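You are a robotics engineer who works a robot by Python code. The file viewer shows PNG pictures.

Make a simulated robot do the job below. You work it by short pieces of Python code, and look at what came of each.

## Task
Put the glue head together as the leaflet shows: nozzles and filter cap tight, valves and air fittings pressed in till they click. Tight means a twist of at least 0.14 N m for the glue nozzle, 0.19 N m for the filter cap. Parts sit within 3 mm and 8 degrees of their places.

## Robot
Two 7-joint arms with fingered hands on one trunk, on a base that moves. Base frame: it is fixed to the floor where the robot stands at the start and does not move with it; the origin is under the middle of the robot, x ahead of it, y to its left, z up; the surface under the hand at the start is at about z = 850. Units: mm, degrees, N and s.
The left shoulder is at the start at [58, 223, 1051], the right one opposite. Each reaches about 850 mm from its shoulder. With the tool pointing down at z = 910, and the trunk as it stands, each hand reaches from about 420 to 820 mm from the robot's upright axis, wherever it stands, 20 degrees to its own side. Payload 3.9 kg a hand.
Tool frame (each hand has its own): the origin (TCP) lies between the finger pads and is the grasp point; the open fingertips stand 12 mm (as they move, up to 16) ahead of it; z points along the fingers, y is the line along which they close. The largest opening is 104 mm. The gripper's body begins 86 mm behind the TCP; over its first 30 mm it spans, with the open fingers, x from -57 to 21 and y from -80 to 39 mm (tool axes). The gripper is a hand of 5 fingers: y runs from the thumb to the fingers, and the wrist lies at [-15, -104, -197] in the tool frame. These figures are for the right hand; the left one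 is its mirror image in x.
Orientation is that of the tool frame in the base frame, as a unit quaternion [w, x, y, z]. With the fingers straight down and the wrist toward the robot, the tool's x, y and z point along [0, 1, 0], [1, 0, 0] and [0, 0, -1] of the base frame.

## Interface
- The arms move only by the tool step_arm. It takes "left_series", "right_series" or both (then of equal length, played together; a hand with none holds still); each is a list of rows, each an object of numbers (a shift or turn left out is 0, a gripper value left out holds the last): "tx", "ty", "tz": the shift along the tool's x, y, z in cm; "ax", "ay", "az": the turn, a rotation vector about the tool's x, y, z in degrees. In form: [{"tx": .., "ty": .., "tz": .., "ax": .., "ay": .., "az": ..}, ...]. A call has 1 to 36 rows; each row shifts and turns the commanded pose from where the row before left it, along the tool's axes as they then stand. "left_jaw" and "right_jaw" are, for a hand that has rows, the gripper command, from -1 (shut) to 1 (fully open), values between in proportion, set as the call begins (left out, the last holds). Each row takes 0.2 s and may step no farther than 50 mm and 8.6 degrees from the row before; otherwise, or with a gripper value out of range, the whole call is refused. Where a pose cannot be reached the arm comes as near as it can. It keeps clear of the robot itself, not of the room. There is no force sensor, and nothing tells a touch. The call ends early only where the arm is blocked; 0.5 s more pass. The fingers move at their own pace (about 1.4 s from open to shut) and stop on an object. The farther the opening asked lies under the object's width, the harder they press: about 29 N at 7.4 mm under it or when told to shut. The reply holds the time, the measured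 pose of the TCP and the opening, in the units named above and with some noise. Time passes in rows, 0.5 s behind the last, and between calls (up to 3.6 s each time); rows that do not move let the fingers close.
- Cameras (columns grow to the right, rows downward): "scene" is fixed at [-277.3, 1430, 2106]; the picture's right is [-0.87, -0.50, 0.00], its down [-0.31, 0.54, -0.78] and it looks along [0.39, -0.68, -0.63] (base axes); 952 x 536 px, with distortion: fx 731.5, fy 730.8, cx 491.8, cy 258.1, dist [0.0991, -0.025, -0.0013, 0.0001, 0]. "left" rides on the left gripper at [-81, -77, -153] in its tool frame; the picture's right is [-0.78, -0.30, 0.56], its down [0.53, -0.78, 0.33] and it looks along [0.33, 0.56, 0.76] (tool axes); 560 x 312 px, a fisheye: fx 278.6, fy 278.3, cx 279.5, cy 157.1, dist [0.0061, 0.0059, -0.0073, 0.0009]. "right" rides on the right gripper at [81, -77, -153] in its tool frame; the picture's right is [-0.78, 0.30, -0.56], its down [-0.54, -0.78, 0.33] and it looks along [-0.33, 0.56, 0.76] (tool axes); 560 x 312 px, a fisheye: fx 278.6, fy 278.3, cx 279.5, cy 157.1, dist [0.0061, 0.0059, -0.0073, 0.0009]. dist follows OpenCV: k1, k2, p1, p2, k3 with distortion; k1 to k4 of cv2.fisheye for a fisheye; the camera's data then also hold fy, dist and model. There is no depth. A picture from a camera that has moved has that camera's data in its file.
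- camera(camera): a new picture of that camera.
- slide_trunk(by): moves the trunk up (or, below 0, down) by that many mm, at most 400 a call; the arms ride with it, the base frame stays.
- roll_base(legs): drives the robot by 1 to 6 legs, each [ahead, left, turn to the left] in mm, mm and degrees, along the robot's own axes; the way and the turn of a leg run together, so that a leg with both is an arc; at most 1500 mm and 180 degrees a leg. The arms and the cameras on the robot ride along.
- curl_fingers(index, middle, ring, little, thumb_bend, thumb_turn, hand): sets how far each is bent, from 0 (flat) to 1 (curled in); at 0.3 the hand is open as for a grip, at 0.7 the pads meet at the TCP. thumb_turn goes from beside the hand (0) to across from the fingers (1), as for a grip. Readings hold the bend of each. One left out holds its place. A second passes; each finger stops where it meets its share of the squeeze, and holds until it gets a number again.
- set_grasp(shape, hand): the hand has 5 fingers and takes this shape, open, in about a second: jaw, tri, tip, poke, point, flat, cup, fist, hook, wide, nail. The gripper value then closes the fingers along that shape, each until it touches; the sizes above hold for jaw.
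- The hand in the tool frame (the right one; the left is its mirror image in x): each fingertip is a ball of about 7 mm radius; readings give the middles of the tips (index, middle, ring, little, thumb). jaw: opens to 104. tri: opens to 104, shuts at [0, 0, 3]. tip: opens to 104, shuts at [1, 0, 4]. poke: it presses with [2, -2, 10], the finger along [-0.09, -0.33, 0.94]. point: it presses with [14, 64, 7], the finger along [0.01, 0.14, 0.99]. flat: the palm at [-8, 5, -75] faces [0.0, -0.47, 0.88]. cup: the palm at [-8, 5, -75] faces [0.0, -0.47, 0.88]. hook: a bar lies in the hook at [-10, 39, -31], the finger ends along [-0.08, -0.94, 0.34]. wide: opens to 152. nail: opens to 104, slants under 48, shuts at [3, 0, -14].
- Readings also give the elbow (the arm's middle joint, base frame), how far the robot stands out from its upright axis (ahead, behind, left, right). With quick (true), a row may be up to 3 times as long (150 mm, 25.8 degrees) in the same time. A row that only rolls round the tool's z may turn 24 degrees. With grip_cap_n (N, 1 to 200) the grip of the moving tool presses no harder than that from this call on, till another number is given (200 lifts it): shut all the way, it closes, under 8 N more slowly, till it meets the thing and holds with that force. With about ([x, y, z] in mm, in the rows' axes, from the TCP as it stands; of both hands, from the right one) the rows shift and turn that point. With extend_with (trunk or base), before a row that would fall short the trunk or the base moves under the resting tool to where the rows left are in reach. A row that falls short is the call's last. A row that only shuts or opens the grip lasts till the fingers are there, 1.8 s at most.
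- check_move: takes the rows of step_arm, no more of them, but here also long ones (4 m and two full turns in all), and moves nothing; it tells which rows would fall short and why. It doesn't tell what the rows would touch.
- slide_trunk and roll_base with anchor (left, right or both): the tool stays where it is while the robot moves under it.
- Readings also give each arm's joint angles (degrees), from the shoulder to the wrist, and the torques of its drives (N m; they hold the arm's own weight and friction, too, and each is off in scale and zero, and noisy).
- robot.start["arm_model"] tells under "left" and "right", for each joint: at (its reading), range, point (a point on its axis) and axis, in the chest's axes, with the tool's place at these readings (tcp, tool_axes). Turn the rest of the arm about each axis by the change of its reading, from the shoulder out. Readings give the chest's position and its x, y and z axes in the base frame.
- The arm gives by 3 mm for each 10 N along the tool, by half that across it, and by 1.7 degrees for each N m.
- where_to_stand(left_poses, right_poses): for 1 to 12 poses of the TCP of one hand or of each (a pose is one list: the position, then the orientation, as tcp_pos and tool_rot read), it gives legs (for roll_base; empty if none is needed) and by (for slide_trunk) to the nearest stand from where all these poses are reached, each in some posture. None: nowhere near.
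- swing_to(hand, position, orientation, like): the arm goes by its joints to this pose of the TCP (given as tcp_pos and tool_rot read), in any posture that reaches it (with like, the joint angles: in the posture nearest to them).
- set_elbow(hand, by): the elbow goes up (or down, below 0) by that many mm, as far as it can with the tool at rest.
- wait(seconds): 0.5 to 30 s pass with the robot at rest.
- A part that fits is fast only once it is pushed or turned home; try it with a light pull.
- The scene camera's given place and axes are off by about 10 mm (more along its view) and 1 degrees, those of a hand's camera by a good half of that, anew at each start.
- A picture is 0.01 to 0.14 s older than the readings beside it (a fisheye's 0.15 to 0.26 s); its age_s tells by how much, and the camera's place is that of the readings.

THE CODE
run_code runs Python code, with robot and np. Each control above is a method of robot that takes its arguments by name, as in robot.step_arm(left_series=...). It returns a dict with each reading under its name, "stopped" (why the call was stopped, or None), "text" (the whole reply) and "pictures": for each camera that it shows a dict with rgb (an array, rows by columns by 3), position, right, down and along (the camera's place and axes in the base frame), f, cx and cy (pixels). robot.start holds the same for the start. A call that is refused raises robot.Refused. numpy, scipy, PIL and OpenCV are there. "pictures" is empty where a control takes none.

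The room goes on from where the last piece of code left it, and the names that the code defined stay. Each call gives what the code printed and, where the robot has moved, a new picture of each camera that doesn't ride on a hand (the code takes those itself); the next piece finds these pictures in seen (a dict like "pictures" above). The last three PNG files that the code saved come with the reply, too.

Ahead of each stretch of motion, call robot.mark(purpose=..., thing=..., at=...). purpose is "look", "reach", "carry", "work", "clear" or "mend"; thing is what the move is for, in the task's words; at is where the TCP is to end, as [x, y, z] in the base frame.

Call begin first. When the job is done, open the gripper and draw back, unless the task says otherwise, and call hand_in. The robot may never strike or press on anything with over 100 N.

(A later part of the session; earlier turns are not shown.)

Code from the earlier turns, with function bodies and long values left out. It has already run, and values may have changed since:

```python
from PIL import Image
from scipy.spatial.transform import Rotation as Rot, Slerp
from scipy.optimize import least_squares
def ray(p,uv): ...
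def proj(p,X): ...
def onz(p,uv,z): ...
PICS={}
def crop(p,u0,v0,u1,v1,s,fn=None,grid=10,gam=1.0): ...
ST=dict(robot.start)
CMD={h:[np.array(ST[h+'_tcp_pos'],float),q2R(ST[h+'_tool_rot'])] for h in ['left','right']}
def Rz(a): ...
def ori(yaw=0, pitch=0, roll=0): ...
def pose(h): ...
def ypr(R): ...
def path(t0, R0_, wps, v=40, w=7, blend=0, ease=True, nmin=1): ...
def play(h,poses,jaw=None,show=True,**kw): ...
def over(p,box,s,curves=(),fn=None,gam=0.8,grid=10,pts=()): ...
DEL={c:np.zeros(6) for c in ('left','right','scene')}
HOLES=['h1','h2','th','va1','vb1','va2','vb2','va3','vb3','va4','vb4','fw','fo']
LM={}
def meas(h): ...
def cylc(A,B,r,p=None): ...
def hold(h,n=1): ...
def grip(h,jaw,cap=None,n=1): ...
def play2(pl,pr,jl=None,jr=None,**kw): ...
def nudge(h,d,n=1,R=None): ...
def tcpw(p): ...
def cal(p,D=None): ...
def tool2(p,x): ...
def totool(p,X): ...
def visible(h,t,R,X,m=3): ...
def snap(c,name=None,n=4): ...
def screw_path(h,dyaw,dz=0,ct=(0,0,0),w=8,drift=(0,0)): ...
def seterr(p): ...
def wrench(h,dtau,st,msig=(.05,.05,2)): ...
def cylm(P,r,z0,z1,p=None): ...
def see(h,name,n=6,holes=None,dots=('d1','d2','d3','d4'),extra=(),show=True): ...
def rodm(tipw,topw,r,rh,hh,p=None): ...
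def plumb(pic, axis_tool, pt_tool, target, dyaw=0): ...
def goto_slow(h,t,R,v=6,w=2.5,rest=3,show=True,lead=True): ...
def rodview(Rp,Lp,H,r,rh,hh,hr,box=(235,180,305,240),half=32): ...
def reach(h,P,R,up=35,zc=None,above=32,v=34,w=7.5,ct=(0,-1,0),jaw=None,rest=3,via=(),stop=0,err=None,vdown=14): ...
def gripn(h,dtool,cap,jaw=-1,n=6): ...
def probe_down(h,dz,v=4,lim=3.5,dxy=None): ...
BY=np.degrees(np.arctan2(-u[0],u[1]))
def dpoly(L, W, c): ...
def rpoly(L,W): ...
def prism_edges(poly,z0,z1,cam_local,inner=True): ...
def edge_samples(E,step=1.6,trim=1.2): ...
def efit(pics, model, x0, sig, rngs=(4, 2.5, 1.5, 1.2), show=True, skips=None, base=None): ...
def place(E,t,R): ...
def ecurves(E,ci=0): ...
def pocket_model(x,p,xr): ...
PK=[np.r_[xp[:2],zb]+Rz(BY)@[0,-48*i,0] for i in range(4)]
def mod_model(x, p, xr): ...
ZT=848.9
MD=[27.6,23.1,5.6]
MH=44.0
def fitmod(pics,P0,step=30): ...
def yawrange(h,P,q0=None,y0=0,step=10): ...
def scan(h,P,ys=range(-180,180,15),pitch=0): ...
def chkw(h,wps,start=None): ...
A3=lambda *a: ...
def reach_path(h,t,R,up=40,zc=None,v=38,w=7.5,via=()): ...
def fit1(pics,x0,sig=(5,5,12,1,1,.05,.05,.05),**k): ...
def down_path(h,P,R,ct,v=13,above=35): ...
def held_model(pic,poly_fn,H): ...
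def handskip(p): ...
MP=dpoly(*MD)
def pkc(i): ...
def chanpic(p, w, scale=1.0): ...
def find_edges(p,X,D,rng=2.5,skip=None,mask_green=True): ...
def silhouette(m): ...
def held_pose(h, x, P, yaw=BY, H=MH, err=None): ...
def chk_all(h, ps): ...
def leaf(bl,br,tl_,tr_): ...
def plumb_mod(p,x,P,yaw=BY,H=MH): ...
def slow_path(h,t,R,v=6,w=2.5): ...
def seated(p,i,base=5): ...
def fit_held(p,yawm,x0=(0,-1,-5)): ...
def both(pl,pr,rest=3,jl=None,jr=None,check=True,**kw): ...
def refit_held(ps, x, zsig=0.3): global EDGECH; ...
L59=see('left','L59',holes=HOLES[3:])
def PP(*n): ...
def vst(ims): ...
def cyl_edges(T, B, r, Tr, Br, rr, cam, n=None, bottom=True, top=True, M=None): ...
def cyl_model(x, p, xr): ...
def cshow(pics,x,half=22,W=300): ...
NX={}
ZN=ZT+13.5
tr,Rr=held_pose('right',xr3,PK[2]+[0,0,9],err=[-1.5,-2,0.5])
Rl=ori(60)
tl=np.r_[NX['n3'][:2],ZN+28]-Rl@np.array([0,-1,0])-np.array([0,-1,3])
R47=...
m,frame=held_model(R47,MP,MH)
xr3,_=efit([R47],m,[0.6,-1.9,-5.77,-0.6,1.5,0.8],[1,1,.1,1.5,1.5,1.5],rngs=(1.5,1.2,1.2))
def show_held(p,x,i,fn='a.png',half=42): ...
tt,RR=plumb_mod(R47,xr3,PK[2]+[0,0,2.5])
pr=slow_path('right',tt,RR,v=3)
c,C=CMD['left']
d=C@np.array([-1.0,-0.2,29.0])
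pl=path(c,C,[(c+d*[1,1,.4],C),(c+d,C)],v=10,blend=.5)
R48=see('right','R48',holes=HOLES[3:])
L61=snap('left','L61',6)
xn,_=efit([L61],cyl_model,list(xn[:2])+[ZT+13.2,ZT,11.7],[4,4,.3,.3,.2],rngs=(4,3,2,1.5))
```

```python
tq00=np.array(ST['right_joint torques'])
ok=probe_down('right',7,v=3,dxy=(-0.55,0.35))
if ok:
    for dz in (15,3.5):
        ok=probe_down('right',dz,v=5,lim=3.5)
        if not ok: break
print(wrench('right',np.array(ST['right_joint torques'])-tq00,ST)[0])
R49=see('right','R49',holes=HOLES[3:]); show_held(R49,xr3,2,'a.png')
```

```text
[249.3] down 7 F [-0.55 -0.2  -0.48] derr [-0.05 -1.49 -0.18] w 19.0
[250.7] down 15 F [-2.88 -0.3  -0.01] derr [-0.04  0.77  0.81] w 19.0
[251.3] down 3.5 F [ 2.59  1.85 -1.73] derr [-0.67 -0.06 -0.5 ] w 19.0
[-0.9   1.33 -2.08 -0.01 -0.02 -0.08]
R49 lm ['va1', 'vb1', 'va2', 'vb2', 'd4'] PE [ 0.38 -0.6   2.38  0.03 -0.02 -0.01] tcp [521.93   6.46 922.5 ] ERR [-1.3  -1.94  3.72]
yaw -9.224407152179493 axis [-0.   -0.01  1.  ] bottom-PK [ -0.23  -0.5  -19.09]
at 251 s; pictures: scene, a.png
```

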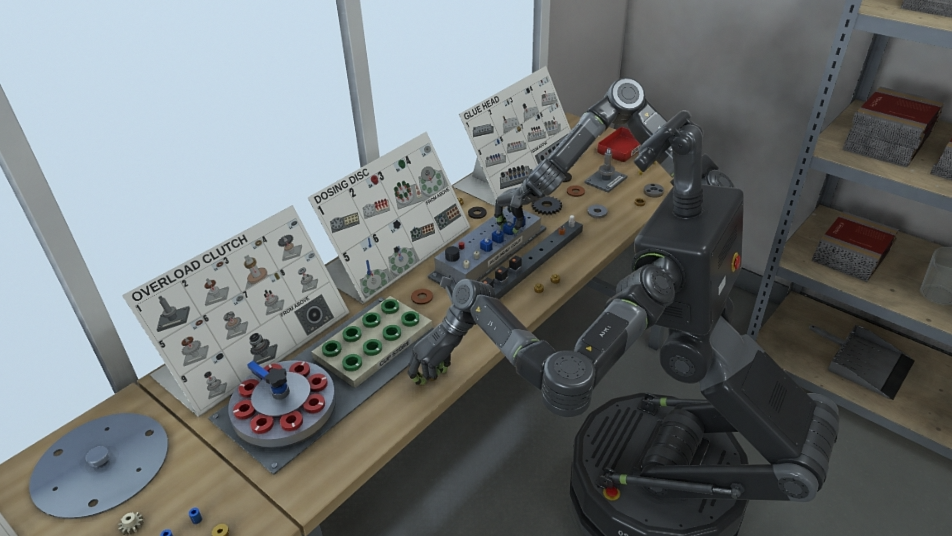

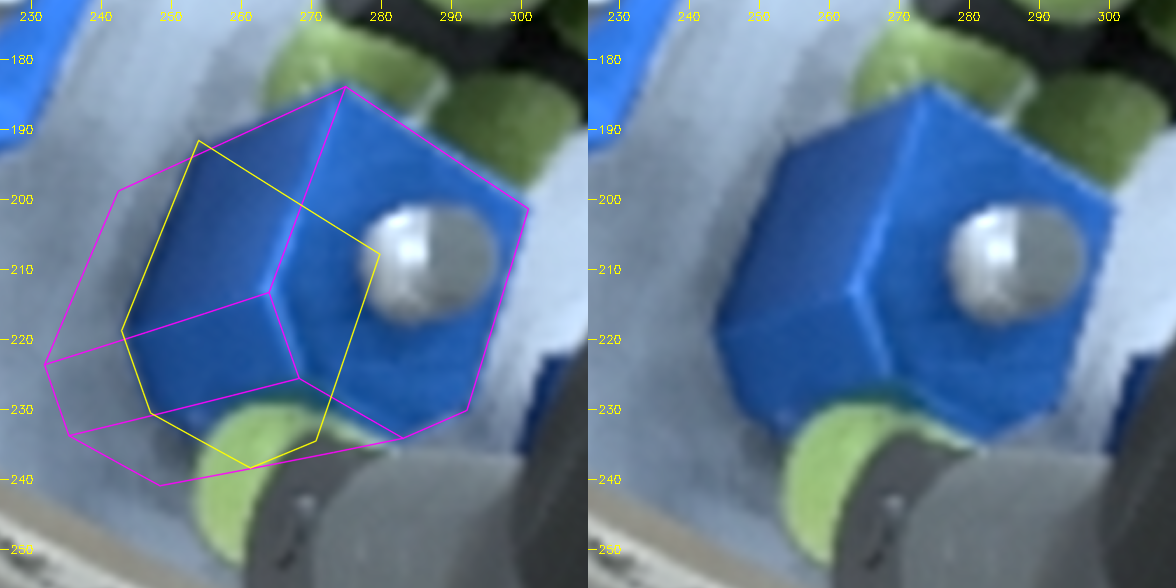

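```python
robot.mark(purpose='clear',thing='blue module',at=[float(v) for v in CMD['right'][0]+[0,0,50]])
pr=nudge('right',[0,0,1.0],1)*4; pl=nudge('left',CMD['left'][1]@np.array([1.3,.9,.9]),1)*4
play2(pl,pr,jl=-1,jr=-0.2,grip_cap_n=14)
print(ST['left_fingertips'])
R50=see('right','R50',holes=HOLES[3:]); L62=snap('left','L62',6)
a=np.hstack([seated(R50,2),seated(R50,1),seated(R50,0)])
NR,NH=11.8,13.3
def held_cyl(pic,r,H):
    t,R=tcpw(pic)
    def ends(x): # x: top centre in tool, tilt about tool x, tilt about tool y
        ax=Rot.from_rotvec(np.radians([x[3],x[4],0])).apply([0,0,1.]); return x[:3].copy(),x[:3]+ax*H
    def m(x,p,xr):
        T,B=ends(x); Tr,Br=ends(xr); return cyl_edges(t+R@T,t+R@B,r,t+R@Tr,t+R@Br,r,p['position'])
    return m,ends
def noz_curves(p,x):
    m,ends=held_cyl(p,NR,NH); T,B=ends(np.array(x)); q=cal(p); ax=(T-B)/NH
    return ecurves(m(np.array(x),q,np.array(x)))+[(c,1) for c in cylc(tool2(p,T),tool2(p,T+ax*.01),4.8)[:1]]+[(np.array([tool2(p,T),tool2(p,T+ax*8.5)]),1)]
m,ends=held_cyl(L62,NR,NH)
xnl,_=efit([L62],m,[-0.3,-1,0.1,0,0],[2,2,.5,2,2],rngs=(3,2,1.5))
q=cal(L62); uv=proj(q,tool2(L62,[0,-1,5]))[0]
b=np.hstack([over(q,(uv[0]-30,uv[1]-30,uv[0]+30,uv[1]+30),8,noz_curves(L62,xnl)),over(q,(uv[0]-30,uv[1]-30,uv[0]+30,uv[1]+30),8,[])])
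Image.fromarray(vst([a,b])).save('a.png')
Image.fromarray(vst([np.hstack([PICS['R0']['rgb'],PICS['R20']['rgb']]),np.hstack([R50['rgb'],PICS['L11']['rgb']])])).save('b.png')
S=snap('scene','S21',4); crop(S,400,90,560,250,6,'c.png')
```

```text
[252.5] left tcp [433.3 519.8 861.7] ypr [59.87 -0.05 -0.25] err [ 0.14 -0.57  4.2 ] rerr [-0.17 -0.19 -0.13] w 13.8 stopped None
    q [136.7, 88.5, -125.2, 114.7, 54.7, -88.2, 86.0] tq [5.84, -7.29, 5.51, -0.89, -0.65, 0.02, -0.04]
[252.5] right tcp [521.5   6.6 922.3] ypr [-8.42  1.3  -1.12] err [-1.73 -1.8   2.52] rerr [ 0.08 -0.16  0.34] w 41.7 stopped None
    q [133.8, 10.2, -116.1, 102.1, 80.4, -70.8, 100.9] tq [15.71, 2.26, 4.68, -3.51, -0.66, -0.16, 0.07]
[[-8.9, 14.0, 3.2], [7.9, 13.2, 3.6], [25.3, -7.1, -54.0], [35.8, -7.7, -62.3], [-0.5, -19.9, 4.1]]
R50 lm ['va1', 'vb1', 'va2', 'vb2', 'va4', 'vb4', 'd4'] PE [ 0.11  0.18 -0.6   0.07 -0.02 -0.02] tcp [521.28   6.22 920.54] ERR [-1.95 -2.18  0.76]
fit [519.63   7.95  -8.63 927.   903.4   27.59  24.09   6.29] n 112 inl 104
fit [526.67  55.84  -9.13 929.78 903.4   26.16  23.48   6.31] n 129 inl 103
fit [534.25 102.46  -8.54 929.   903.4   26.2   23.89   5.41] n 130 inl 102
fit [-0.53 -1.65  0.17  0.28 -7.18] n 37 inl 33
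at 253 s; pictures: scene, a.png, b.png, c.png
```

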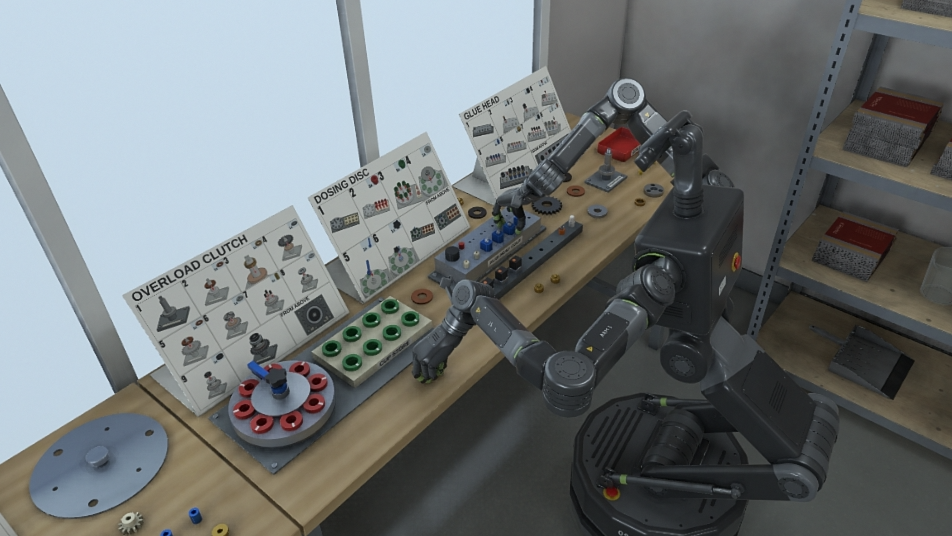

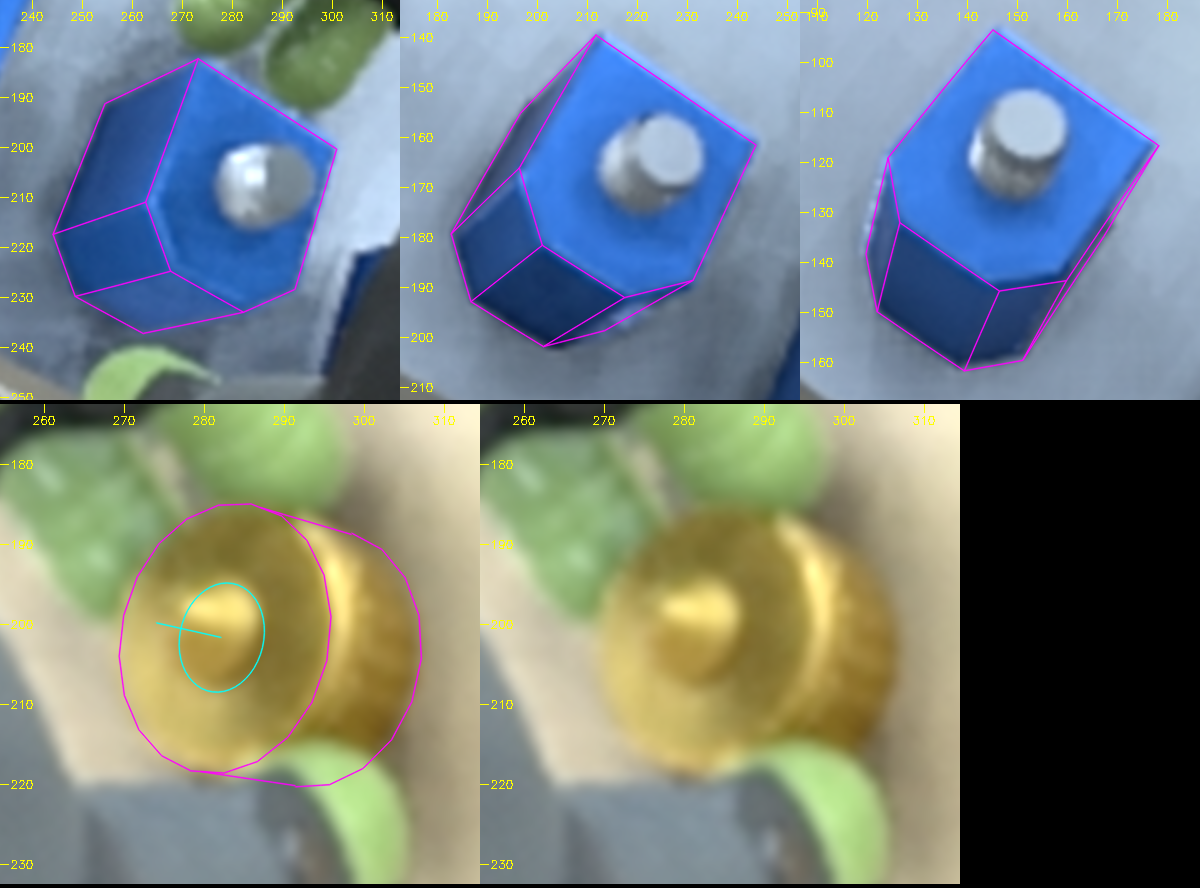

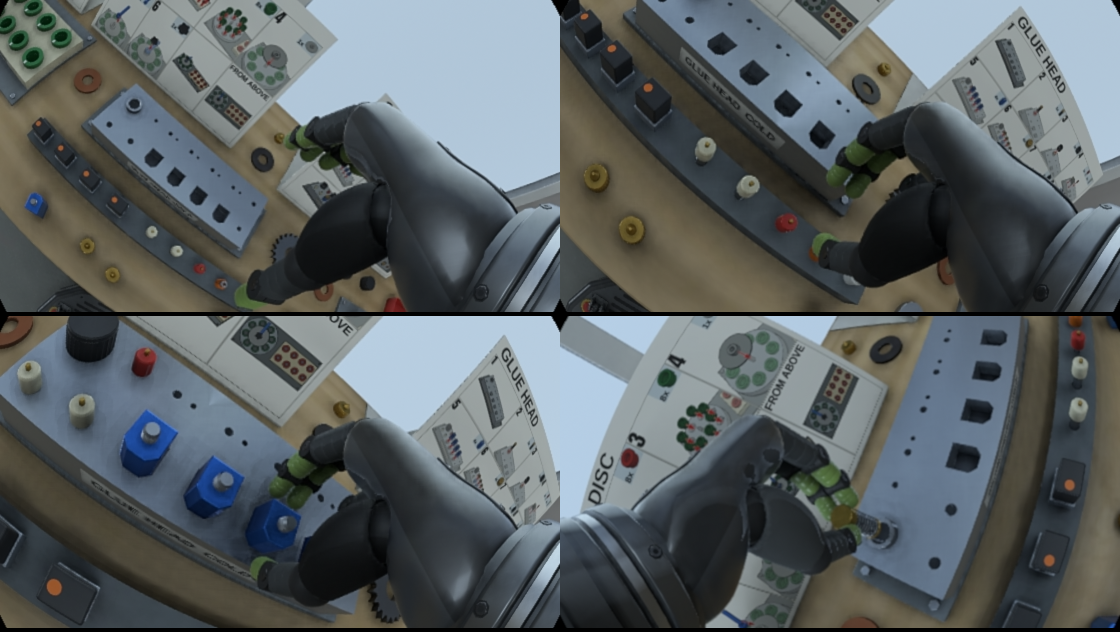

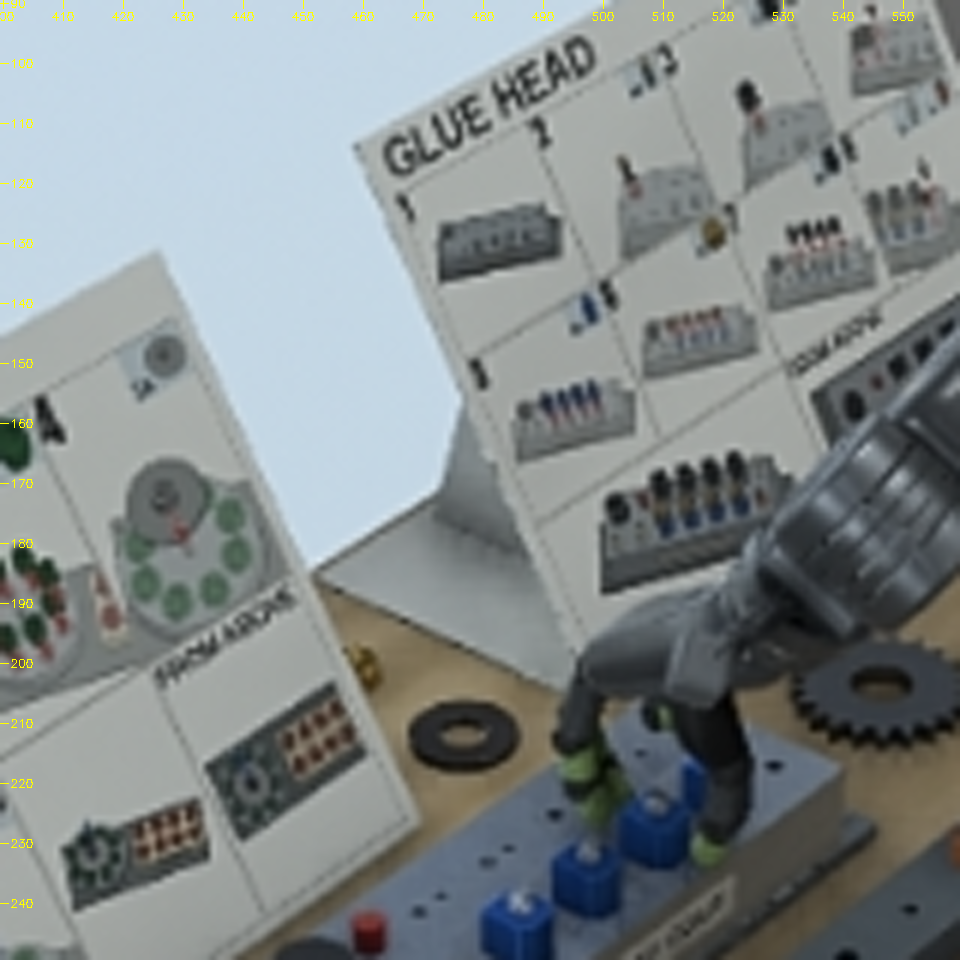

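```python
def tri2(obs):
    A=np.zeros((3,3)); b=np.zeros(3); L=[]
    for p,uv in obs:
        q=cal(p); d=ray(q,uv)[0]; d=d/np.linalg.norm(d); M=np.eye(3)-np.outer(d,d); A+=M; b+=M@q['position']; L.append((q,uv))
    X=np.linalg.solve(A,b); return X,[np.round(proj(q,X)[0]-uv,1).tolist() for q,uv in L]
print('GLUE TL',tri2([(PICS['R20'],(460,7)),(R50,(503,19)),(R47,(487,27)),(S,(458.3,113.5))]))
print('DOS TR',tri2([(PICS['R0'],(338,38)),(S,(426,130.8))]))
print('DOS BR',tri2([(R50,(279,107)),(L59,(345,58.5)),(S,(470,227))]))
print('GLUE BL',tri2([(PICS['R0'],(277,191)),(PICS['L11'],(276,12))]))
xnl,_=efit([L62],m,[0.2,-1.6,0.1,0,0],[2,2,.3,.1,.1],rngs=(1.5,1.2))
x4,_=efit([R50,R47,PICS['L15'],PICS['R22'],PICS['R20']],cyl_model,list(NX['n4'][:2])+[ZT+13.3,ZT,11.7],[4,4,.3,.3,.2],rngs=(4,3,2,1.5))
Image.fromarray(cshow([R50,R47,PICS['L15'],PICS['R22']],x4)).save('a.png')
```

```text
GLUE TL (array([ 751.65, -150.02, 1111.37]), [[-1.9, -2.3], [7.6, 4.4], [4.4, 7.0], [-5.1, 2.5]])
DOS TR (array([ 756.19,  -18.5 , 1134.52]), [[-4.3, 2.0], [-0.4, -2.8]])
DOS BR (array([622.64,   0.74, 882.24]), [[-1.1, 13.2], [-0.9, 11.1], [-3.7, -5.4]])
GLUE BL (array([637.09, -70.44, 949.32]), [[-4.9, -34.3], [44.9, -23.2]])
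fit [ 0.07 -0.78  0.1  -0.   -0.  ] n 26 inl 20
fit [ 759.6  -106.99  860.76  848.49   11.87] n 348 inl 269
at 253 s; pictures: a.png
```

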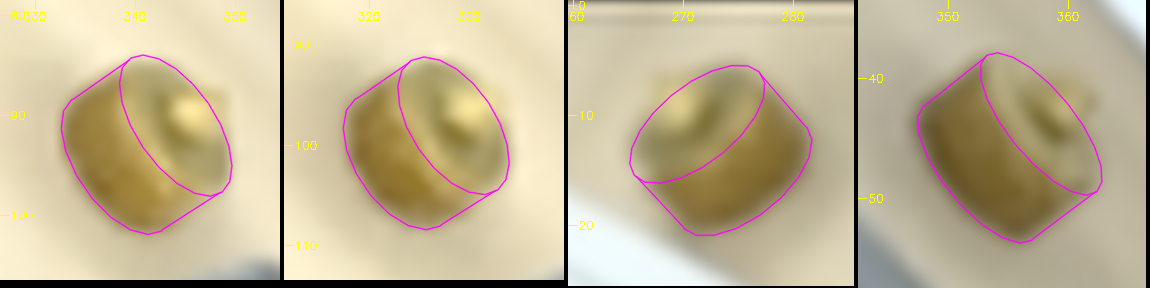

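```python
print('GLUE TL',tri2([(PICS['R20'],(460,7)),(R50,(503,19)),(R47,(487,27))]))
print('DOS BR',tri2([(R50,(279,107)),(L59,(345,58.5)),(PICS['R0'],(236,147))]))
print(proj(cal(S),np.array([[*x4[:2],858],[*PK[0][:2],936],[*PK[1][:2],936]])))
c=[]
for name,p in PICS.items():
    if p['cam']=='scene': continue
    q=cal(p); o=[]
    for X in ([765,-35,1110],[760,-180,1100],[638,-175,851]):
        X=np.array(X,float); d=X-q['position']; uv=proj(q,X)[0]
        o.append(d@q['along']>0 and 10<uv[0]<550 and 10<uv[1]<302 and bool(visible(p['cam'],*tcpw(p),[X],5)[0]))
    if o[0] or o[1]: c.append((name,[int(k) for k in o]))
print(c)
```

```text
GLUE TL (array([ 796.57, -174.43, 1111.24]), [[0.4, -0.4], [0.4, -0.2], [-1.0, 0.6]])
DOS BR (array([693.12, -27.4 , 823.79]), [[-0.1, 1.5], [1.7, -3.2], [-1.9, -1.5]])
[[446.27 196.82]
 [473.97 234.35]
 [485.37 226.02]]
[('R0', [1, 0, 1]), ('L7', [0, 1, 1]), ('L8', [0, 1, 1]), ('L8b', [0, 1, 1]), ('L8c', [0, 1, 1]), ('L9', [0, 1, 1]), ('L10', [0, 1, 1]), ('R19', [0, 1, 0]), ('R20', [0, 1, 0]), ('R23', [1, 0, 0]), ('R24', [1, 0, 0]), ('R27', [0, 1, 0]), ('R31', [0, 1, 0]), ('R32', [1, 0, 0]), ('R33', [1, 0, 0]), ('R47', [0, 1, 0]), ('R48', [0, 1, 0]), ('R49', [0, 1, 0]), ('R50', [0, 1, 0])]
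at 253 s; pictures: none, as the robot has not moved
```

```python
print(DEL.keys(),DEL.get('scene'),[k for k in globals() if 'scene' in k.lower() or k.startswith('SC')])
Image.fromarray(vst([crop(S,420,190,600,330,6),])).save('a.png')
Image.fromarray(vst([np.hstack([PICS['R23']['rgb'],PICS['R32']['rgb']]),np.hstack([PICS['L9']['rgb'],PICS['L7']['rgb']])])).save('b.png')
```

```text
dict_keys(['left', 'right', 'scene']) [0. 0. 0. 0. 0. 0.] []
at 253 s; pictures: a.png, b.png
```

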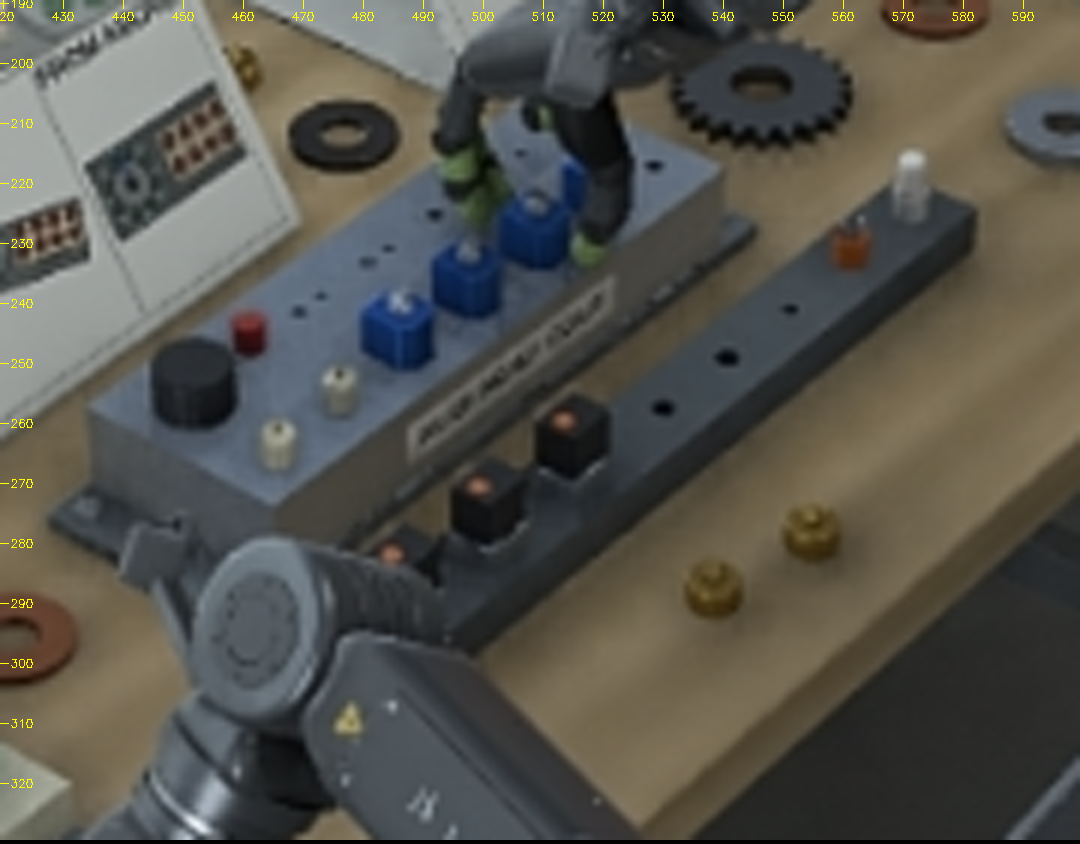

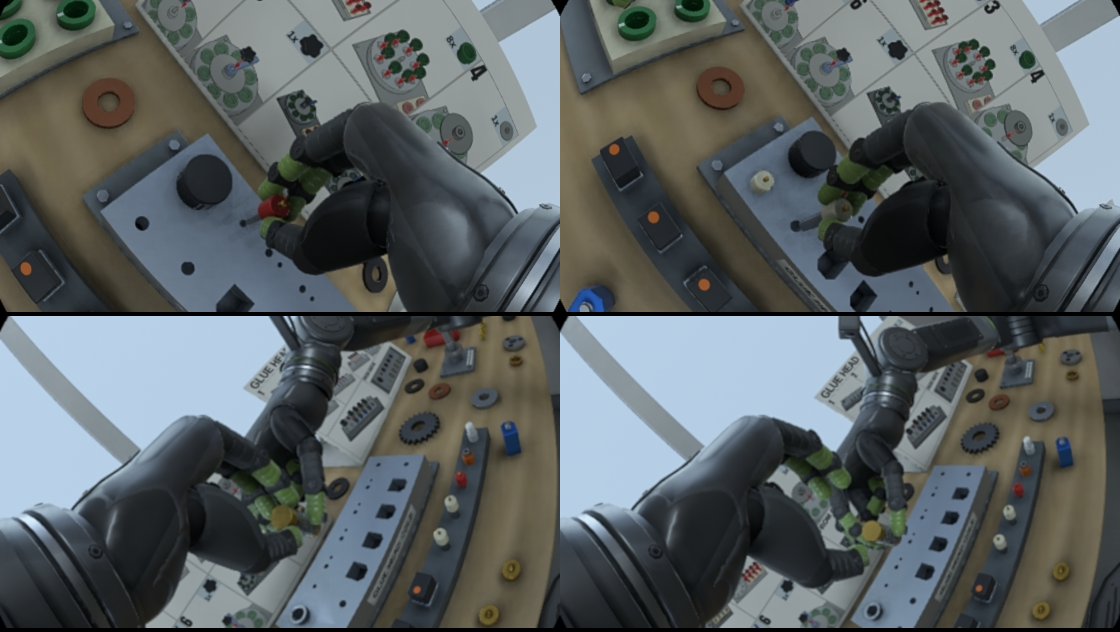

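```python
ob=[(LM['va1'],(469.3,241.4)),(LM['vb1'],(473,238.8)),(LM['va2'],(480.7,233.2)),(LM['va3'],(492,225.3)),(LM['fo'],(528.5,217)),(LM['d4'],(513.3,259.6)),(LM['d3'],(499.3,270.6)),(LM['d2'],(484.7,281.7)),(np.r_[NX['n2'][:2],855.5],(538.5,287.8)),(np.r_[NX['n1'][:2],855.5],(554.7,278.4)),(np.r_[x4[:2],855.5],(458.5,201.3)),(np.array([433,518.3,855.5]),(432.3,375.3)),(np.array([587,-691.5,871]),(592.5,127.5))]
X=np.array([o[0] for o in ob]); U=np.array([o[1] for o in ob])
def f(d):
    DEL['scene']=d; return np.r_[(proj(cal(S),X)-U).ravel()/.5,d/np.r_[10,10,15,1,1,1]]
s=least_squares(f,np.zeros(6),loss='soft_l1'); DEL['scene']=s.x; print(s.x,(s.fun[:-6]*.5).reshape(-1,2).round(1).tolist())
print('GLUE TL',tri2([(PICS['R20'],(460,7)),(R50,(503,19)),(PICS['L9'],(244,70)),(PICS['L7'],(256,77)),(S,(458.3,113.5))]))
print('DOS TR',tri2([(PICS['R0'],(338,38)),(S,(426,130.8)),(PICS['R23'],(537,126)),(PICS['R32'],(528,124))]))
print('DOS BR',onz(cal(S),(470,227),ZT+3),onz(cal(R50),(279,107),ZT+3),onz(cal(L59),(345,58.5),ZT+3))
print('GLUE BL',onz(cal(PICS['R0']),(277,191),ZT+3),'foot back',onz(cal(S),(451.5,185),ZT+2),onz(cal(S),(492,204.5),ZT+2))
q=cal(S); print(leaf((360,304),(470,227),(309,198),(426,130.8)))
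```

```text
[ 1.99 -8.13  3.99  0.08 -1.03 -0.06] [[0.0, 0.1], [-0.0, 0.1], [0.1, 0.0], [-0.1, -0.1], [-0.1, -0.2], [0.1, -0.0], [0.1, 0.0], [0.2, 0.4], [0.0, -0.2], [0.2, -0.3], [0.3, -0.2], [-0.5, 0.0], [-0.4, 0.4]]
GLUE TL (array([ 789.91, -174.22, 1111.42]), [[1.4, 0.9], [2.4, 2.1], [-0.4, 0.9], [-1.3, 2.9], [0.7, -0.5]])
DOS TR (array([ 811.77,  -35.98, 1113.68]), [[-0.3, 0.6], [-0.6, 0.2], [0.2, 0.2], [0.9, 0.1]])
DOS BR [[662.61 -15.13 851.9 ]] [[668.08 -12.71 851.9 ]] [[662.92 -15.79 851.9 ]]
GLUE BL [[ 638.23 -149.85  851.9 ]] foot back [[ 831.5  -176.61  850.9 ]] [[ 666.29 -147.    850.9 ]]
[[ 731.22  405.29  850.9 ]
 [ 663.35  -16.27  850.9 ]
 [ 859.6   384.63 1120.63]
 [ 813.04  -40.37 1111.87]]
at 253 s; pictures: none, as the robot has not moved
```

```python
NX['n4']=x4; ZST=936.8
xnl=np.array([-0.2,-1.6,0.1,0,0])
Rl=ori(120); tl=np.r_[PK[0][:2],ZST+13.4+7]-Rl@np.array([xnl[0],xnl[1],0])-np.array([-1.5,-1,3.5])
c,C=CMD['left']
pl=path(c,C,[(c+[0,0,28],C)],v=14,ease=False); pl[0]=(c+(pl[0][0]-c)*.5,C)
pl+=path(*pl[-1],[(np.array([440,480,960.]),ori(68)),(np.r_[tl[:2]+[-5,25],975],ori(117)),(tl,Rl)],v=30,w=6,blend=1.3)
pl=hold('left',1)+pl
c,C=CMD['right']; Rr=ori(90); tr=np.r_[NX['n1'][:2],ZN+28]-Rr@np.array([0,-1.5,0])-np.array([-1,-2.5,1.5])
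pr=path(c,C,[(c+[0,0,40],C)],v=16,ease=False); pr[0]=(c+(pr[0][0]-c)*.5,C)
pr+=path(*pr[-1],[(np.array([480,5,968.]),ori(10)),(np.r_[tr[:2],945],Rr),(tr,Rr)],v=24,w=7.5,blend=1.5)
print(len(pl),len(pr))
robot.mark(purpose='carry',thing='glue nozzle',at=[float(v) for v in tl])
if both(pl,pr):
    L63=see('left','L63',holes=HOLES[3:]); R51=snap('right','R51',6)
    xn1,_=efit([R51],cyl_model,list(NX['n1'][:2])+[ZT+13.3,ZT,11.8],[4,4,.3,.3,.2],rngs=(4,3,2,1.5)); print(totool(R51,np.r_[xn1[:2],ZN]))
    def show_noz(p,x,i,fn='a.png',half=36):
        q=cal(p); uv=proj(q,tool2(p,[0,-1,15]))[0]; box=(uv[0]-half,uv[1]-half,uv[0]+half,uv[1]+half)
        xs=np.r_[PK[i][:2],BY,927.5,903.4,MD]; cs=noz_curves(p,x)+ecurves(mod_model(xs,q,xs),2)+[(c,4) for c in cylm(PK[i],4.7,927.5,ZST)]
        Image.fromarray(np.hstack([over(q,box,8,cs),over(q,box,8,[])])).save(fn)
        m,ends=held_cyl(p,NR,NH); T,B=ends(np.array(x,float)); print('bottom - stud top',tool2(p,B)-np.r_[PK[i][:2],ZST])
    show_noz(L63,xnl,0)
    Image.fromarray(cshow([R51],xn1,W=400)).save('b.png')
    Image.fromarray(np.hstack([L63['rgb'],R51['rgb']])).save('c.png')
```

```text
21 20
[258.3] left tcp [535.3 103.7 957.9] ypr [119.8   -0.06  -0.22] err [-0.64 -1.14  4.2 ] rerr [ 0.06 -0.22 -0.2 ] w 14.4 stopped None
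    q [129.8, 0.2, -126.2, 59.7, 124.3, -114.6, 163.6] tq [17.44, 2.86, 3.72, -3.68, -0.14, -0.71, 0.03]
[258.3] right tcp [342.7  73.2 890.3] ypr [90.46 -0.   -0.34] err [-2.33 -2.3   1.4 ] rerr [-0.   -0.34  0.46] w 41.9 stopped None
    q [116.9, 22.6, -99.1, 118.9, 99.2, -43.6, 5.1] tq [14.04, 0.98, 6.47, -1.78, 0.07, 0.7, 0.07]
L63 lm ['va1', 'vb1', 'va2', 'vb2', 'd1', 'd2'] PE [ 0.55 -0.49 -0.62  0.03  0.01  0.19] tcp [535.31 103.09 957.72] ERR [-0.63 -1.74  4.02]
fit [344.94  72.71 862.21 848.89  11.77] n 70 inl 45
[-1.52 -0.56 27.81]
bottom - stud top [ 0.93 -0.73  7.52]
at 258 s; pictures: scene, a.png, b.png, c.png
```

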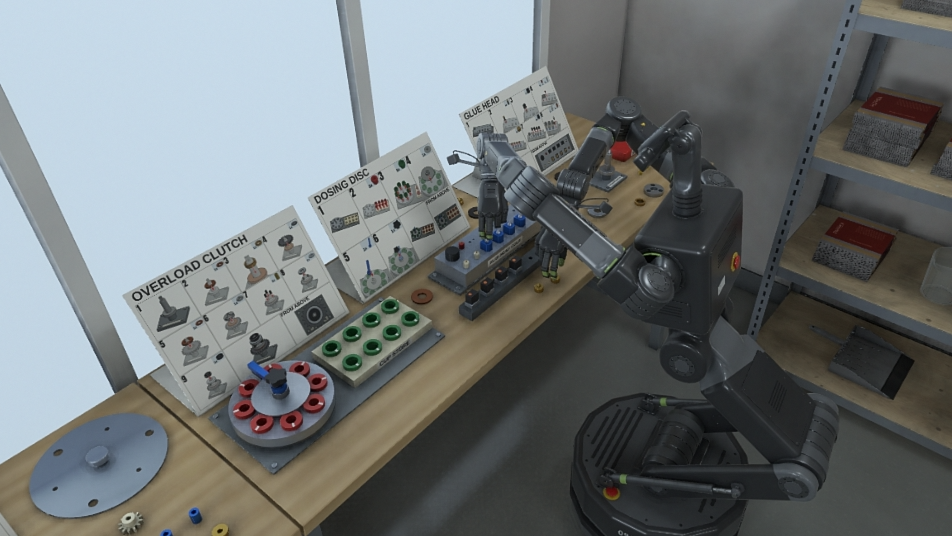

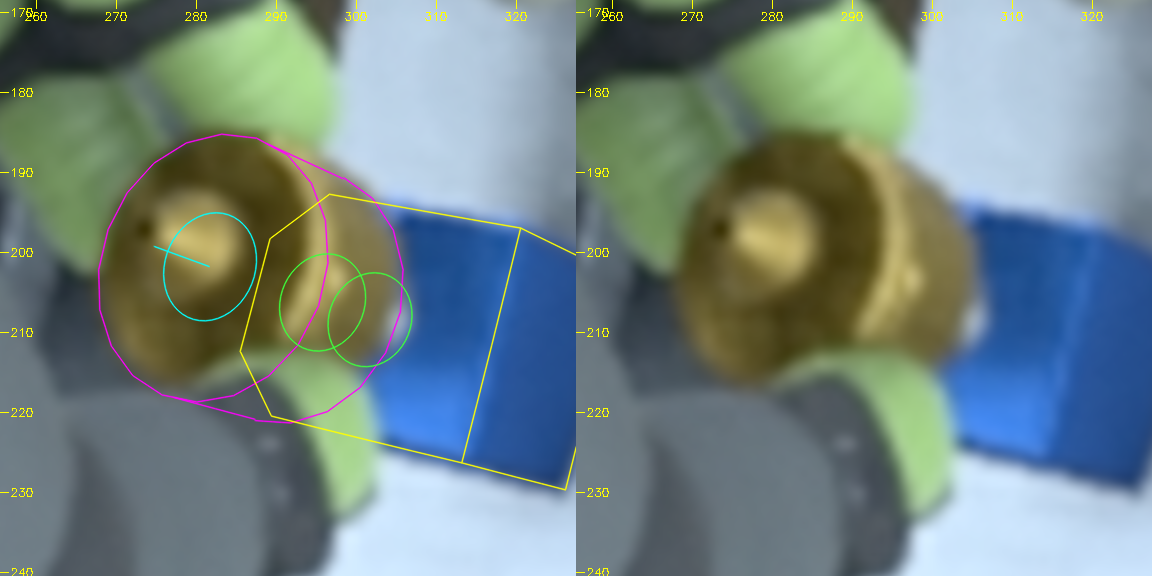

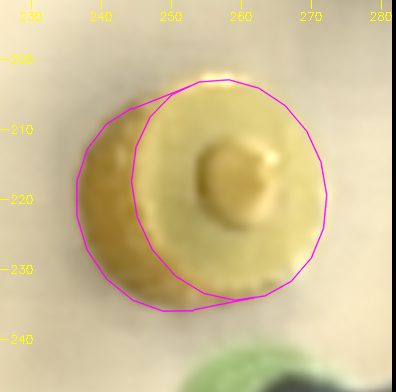

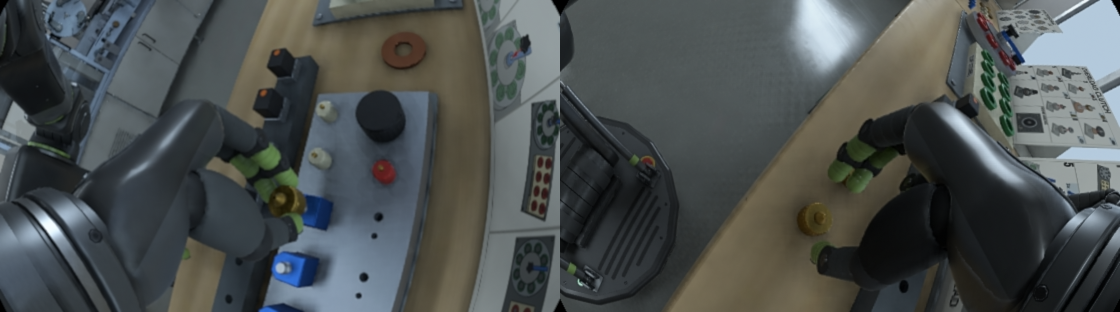

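```python
print(ST['left_fingertips'])
ims=[]
for p in (L61,L62,L63):
    q=cal(p); ims.append(over(q,(262,180,312,226),8,[],gam=.7,grid=5))
Image.fromarray(np.hstack(ims)).save('a.png')
```

```text
[[-8.1, 13.6, 4.2], [8.6, 12.7, 3.7], [24.9, -3.3, -65.7], [36.8, -5.3, -71.1], [-0.8, -17.6, 3.3]]
at 258 s; pictures: a.png
```

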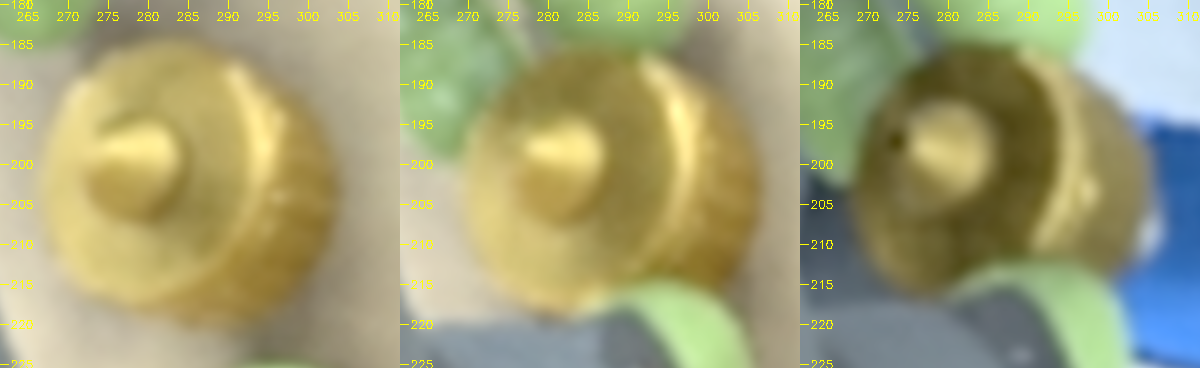

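```python
xnl=np.array([-0.3,-1.0,0,0,0])
c,C=CMD['left']; pl=path(c,C,[(c+[-.7,.15,-2.5],C),(c+[-.7,.15,-6.5],C)],v=2.2)
c,C=CMD['right']; d=C@np.array([-1.6,0.6,27.5]); pr=path(c,C,[(c+d*[1,1,.4],C),(c+d,C)],v=10,blend=.5)
robot.mark(purpose='carry',thing='glue nozzle',at=[float(v) for v in CMD['left'][0]-[0,0,12]])
both(pl,pr,rest=1,check=False)
tq00=np.array(ST['left_joint torques'])
for dz in (4,2,2):
    ok=probe_down('left',dz,v=2.5,lim=2.5)
    if not ok: break
print(wrench('left',np.array(ST['left_joint torques'])-tq00,ST)[0],ST['left_fingertips'])
L64=see('left','L64',holes=HOLES[3:]); show_noz(L64,xnl,0)
R52=snap('right','R52',6); xn1,_=efit([R52],cyl_model,list(xn1[:2])+[ZT+13.3,ZT,11.8],[4,4,.3,.3,.2],rngs=(4,3,2,1.5)); print(totool(R52,np.r_[xn1[:2],ZT]))
Image.fromarray(cshow([R52],xn1,W=500,half=30)).save('b.png')
```

```text
[259.7] left tcp [533.8 103.7 950.8] ypr [119.8   -0.06  -0.22] err [-1.44 -1.29  3.6 ] rerr [ 0.06 -0.22 -0.2 ] w 14.5 stopped None
    q [129.4, 0.5, -126.1, 60.7, 124.2, -113.9, 164.5] tq [16.97, 2.68, 3.49, -3.84, -0.16, -0.81, -0.03]
[259.7] right tcp [344.5  73.7 861.2] ypr [90.46 -0.   -0.34] err [-2.13 -2.4  -0.2 ] rerr [-0.   -0.34  0.46] w 41.9 stopped None
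    q [114.9, 21.9, -102.5, 119.0, 94.7, -40.6, 6.4] tq [14.26, 0.08, 6.28, -2.01, 0.08, 0.71, 0.04]
[260.6] down 4 F [ 0.18 -0.01  0.05] derr [-0.08 -0.03  0.39] w 14.3
[261.0] down 2 F [-0.14  0.26 -0.63] derr [-0.6   0.67 -0.14] w 14.3
[261.5] down 2 F [-0.12 -0.54 -2.18] derr [ 0.51 -0.26  1.58] w 14.8
[-0.07 -0.29 -2.76  0.02 -0.01 -0.08] [[-8.1, 13.6, 4.2], [9.2, 12.1, 3.5], [24.9, -3.3, -65.7], [36.8, -5.3, -71.1], [-0.8, -17.6, 3.3]]
L64 lm ['va1', 'vb1', 'va2', 'd1', 'd2'] PE [ 0.64  0.95 -0.88 -0.01  0.03  0.21] tcp [533.44 104.2  944.56] ERR [-1.8  -0.79  5.36]
bottom - stud top [-1.15  0.94 -5.53]
fit [343.52  72.12 862.42 848.6   11.51] n 73 inl 54
[ 0.27 -1.22 12.66]
at 262 s; pictures: scene, a.png, b.png
```

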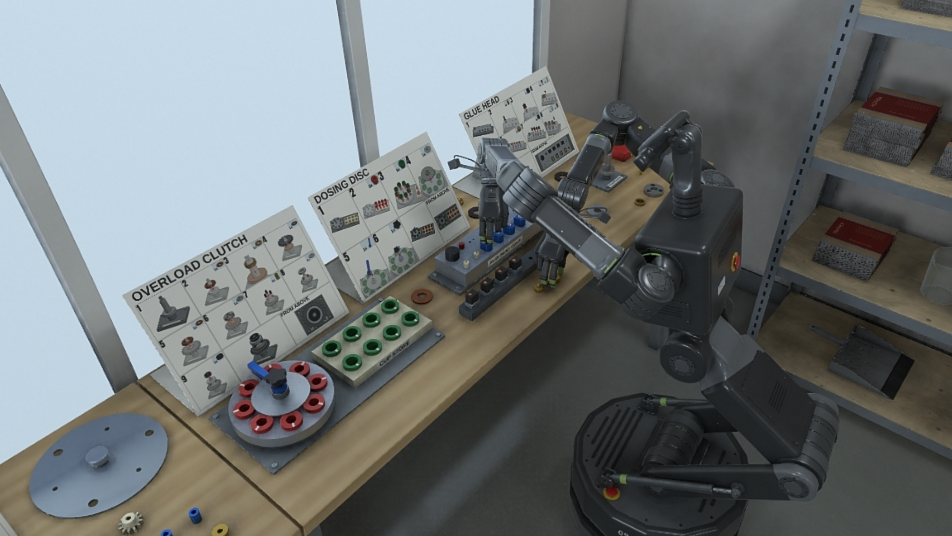

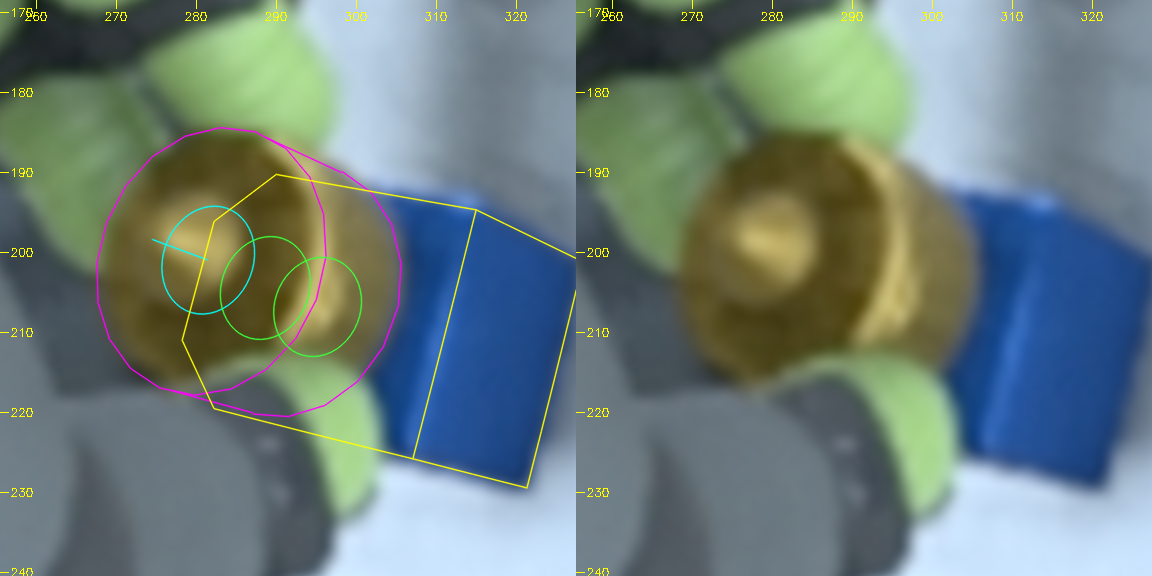

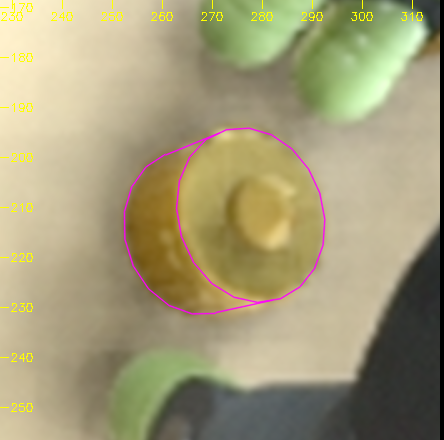

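```python
def st_line(h):
    c,C=CMD[h]; t,R=pose(h); ft=np.array(ST[h+'_fingertips'])
    print(f"[{ST['time']}] yaw {ypr(C)[0]:.0f} lag {np.degrees(Rot.from_matrix(R@C.T).as_rotvec())[2]:.2f} err {np.round(0.5*(meas(h)[0]+t)-c,1)} w {ST[h+'_width']} tips {ft[[0,1,4]].tolist()} tq {ST[h+'_joint torques']} {ST['stopped']}")
ps=screw_path('left',-250,dz=-1.0,ct=(-.3,-1.0,0),w=8.2); print(len(ps)); chk_all('left',ps)
robot.mark(purpose='work',thing='glue nozzle',at=[float(v) for v in ps[-1][0]])
st_line('left')
play('left',ps,show=False); st_line('left')
L65=see('left','L65',holes=HOLES[3:]); show_noz(L65,xnl,0)
Image.fromarray(L65['rgb']).save('b.png')
```

```text
32
every row is in reach
left fingertips at the last pose, as now bent (base frame): [[520.0, 98.0, 939.0], [533.0, 88.0, 940.0], [556.0, 90.0, 1009.0], [566.0, 83.0, 1014.0], [545.0, 116.0, 940.0]]
[261.5] yaw 120 lag -0.20 err [-1.2 -1.   6. ] w 14.8 tips [[-8.1, 13.6, 4.2], [9.2, 12.1, 3.5], [-0.8, -17.6, 3.3]] tq [15.0, 1.62, 3.59, -3.53, -0.08, -0.55, -0.11] None
[268.4] yaw -130 lag 0.12 err [-1.8  0.3  5. ] w 15.2 tips [[-8.2, 11.7, 2.4], [9.2, 12.1, 3.5], [-0.8, -17.6, 3.3]] tq [16.67, -0.27, 5.85, -0.97, 0.75, -0.49, 0.05] None
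L65 lm ['d2', 'd3', 'd4'] PE [ 0.72 -1.83  0.34 -0.    0.    0.01] tcp [533.29 102.06 943.51] ERR [-2.29 -1.25  5.31]
bottom - stud top [-1.75  0.43 -6.59]
at 268 s; pictures: scene, a.png, b.png
```

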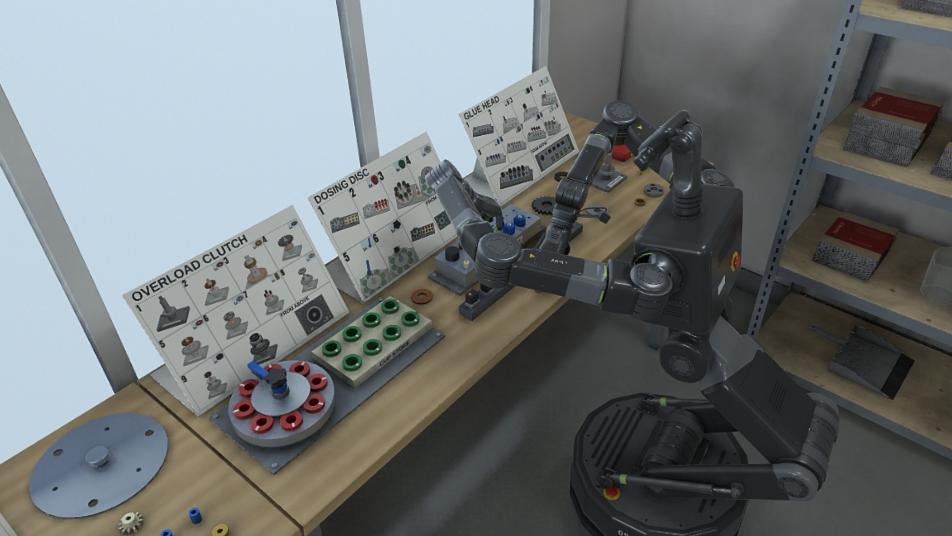

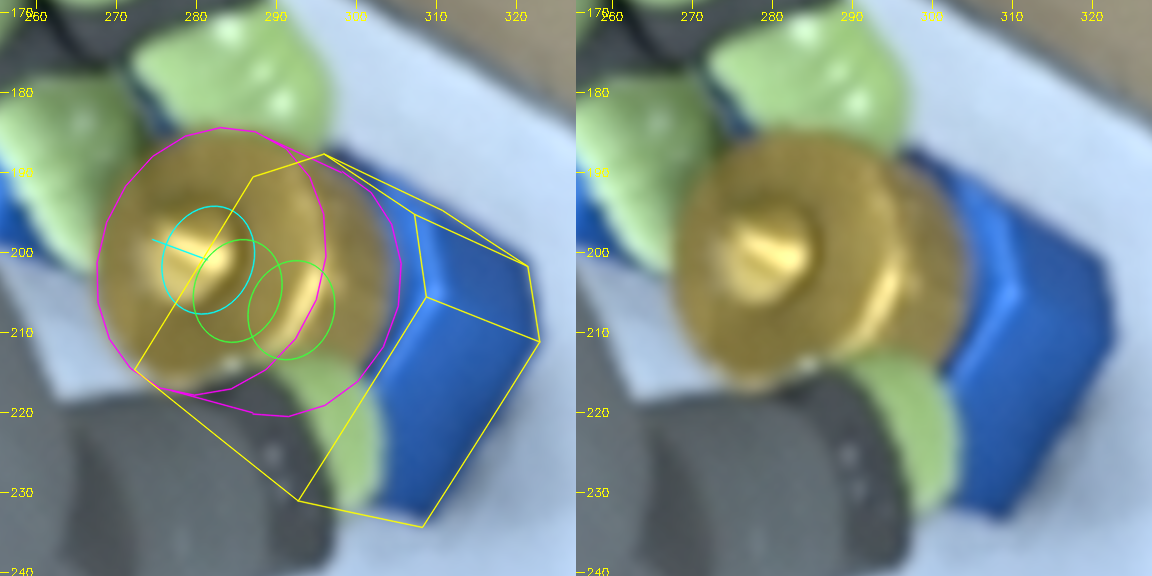

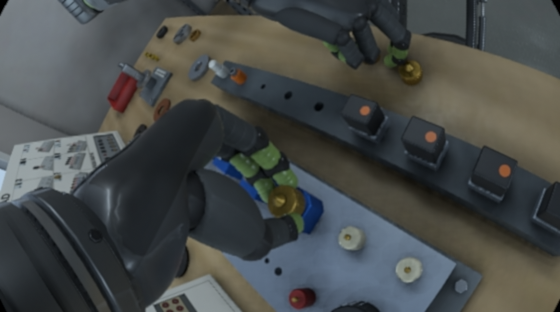

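```python
def regrip(h,A,ct,dyaw,z,cap,wopen=29,w=14):
    c,C=CMD[h]; t0=np.array([A[0],A[1],z])
    pre=[((c+t0)/2,C),(t0,C)]
    n=int(np.ceil(abs(dyaw)/w+1.1)); ws=np.ones(n); ws[0]=.5; ws[-1]=.4; u=np.cumsum(ws)/ws.sum()
    ps=pre+[(t0.copy(),C@Rz(-dyaw*k)) for k in u]; R=ps[-1][1]
    ps.append((t0-R@np.array([ct[0],ct[1],0]),R))
    play(h,ps,jaw=wopen/52-1,show=False)
    grip(h,-1,cap)
def axis_of(h,ct): c,C=CMD[h]; return c+C@np.array([ct[0],ct[1],0])
ctl=(-.3,-1.2,0); AX=axis_of('left',(-.3,-1.0)); print(AX,CMD['left'][0])
robot.mark(purpose='work',thing='glue nozzle',at=[float(v) for v in CMD['left'][0]])
regrip('left',AX,ctl,250,CMD['left'][0][2]+0.5,14); st_line('left')
L66=see('left','L66',holes=HOLES[3:]); show_noz(L66,xnl,0)
```

```text
[536.   104.27 938.2 ] [535.58 103.31 938.2 ]
[275.2] grip left 14.8 [[-9.2, 13.4, 4.4], [8.7, 12.5, 4.4], [-0.7, -20.4, 3.4]] None
[275.2] yaw 120 lag -0.09 err [-1.6 -0.6  4.9] w 14.8 tips [[-9.2, 13.4, 4.4], [8.7, 12.5, 4.4], [-0.7, -20.4, 3.4]] tq [16.54, 1.81, 3.54, -4.01, -0.14, -0.79, -0.06] None
L66 lm ['va1', 'vb1', 'va2', 'd1', 'd2'] PE [-0.59  0.65 -1.08 -0.05  0.02  0.14] tcp [532.98 104.45 942.82] ERR [-2.16 -0.71  4.12]
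bottom - stud top [-1.63  1.2  -7.28]
at 275 s; pictures: scene, a.png
```

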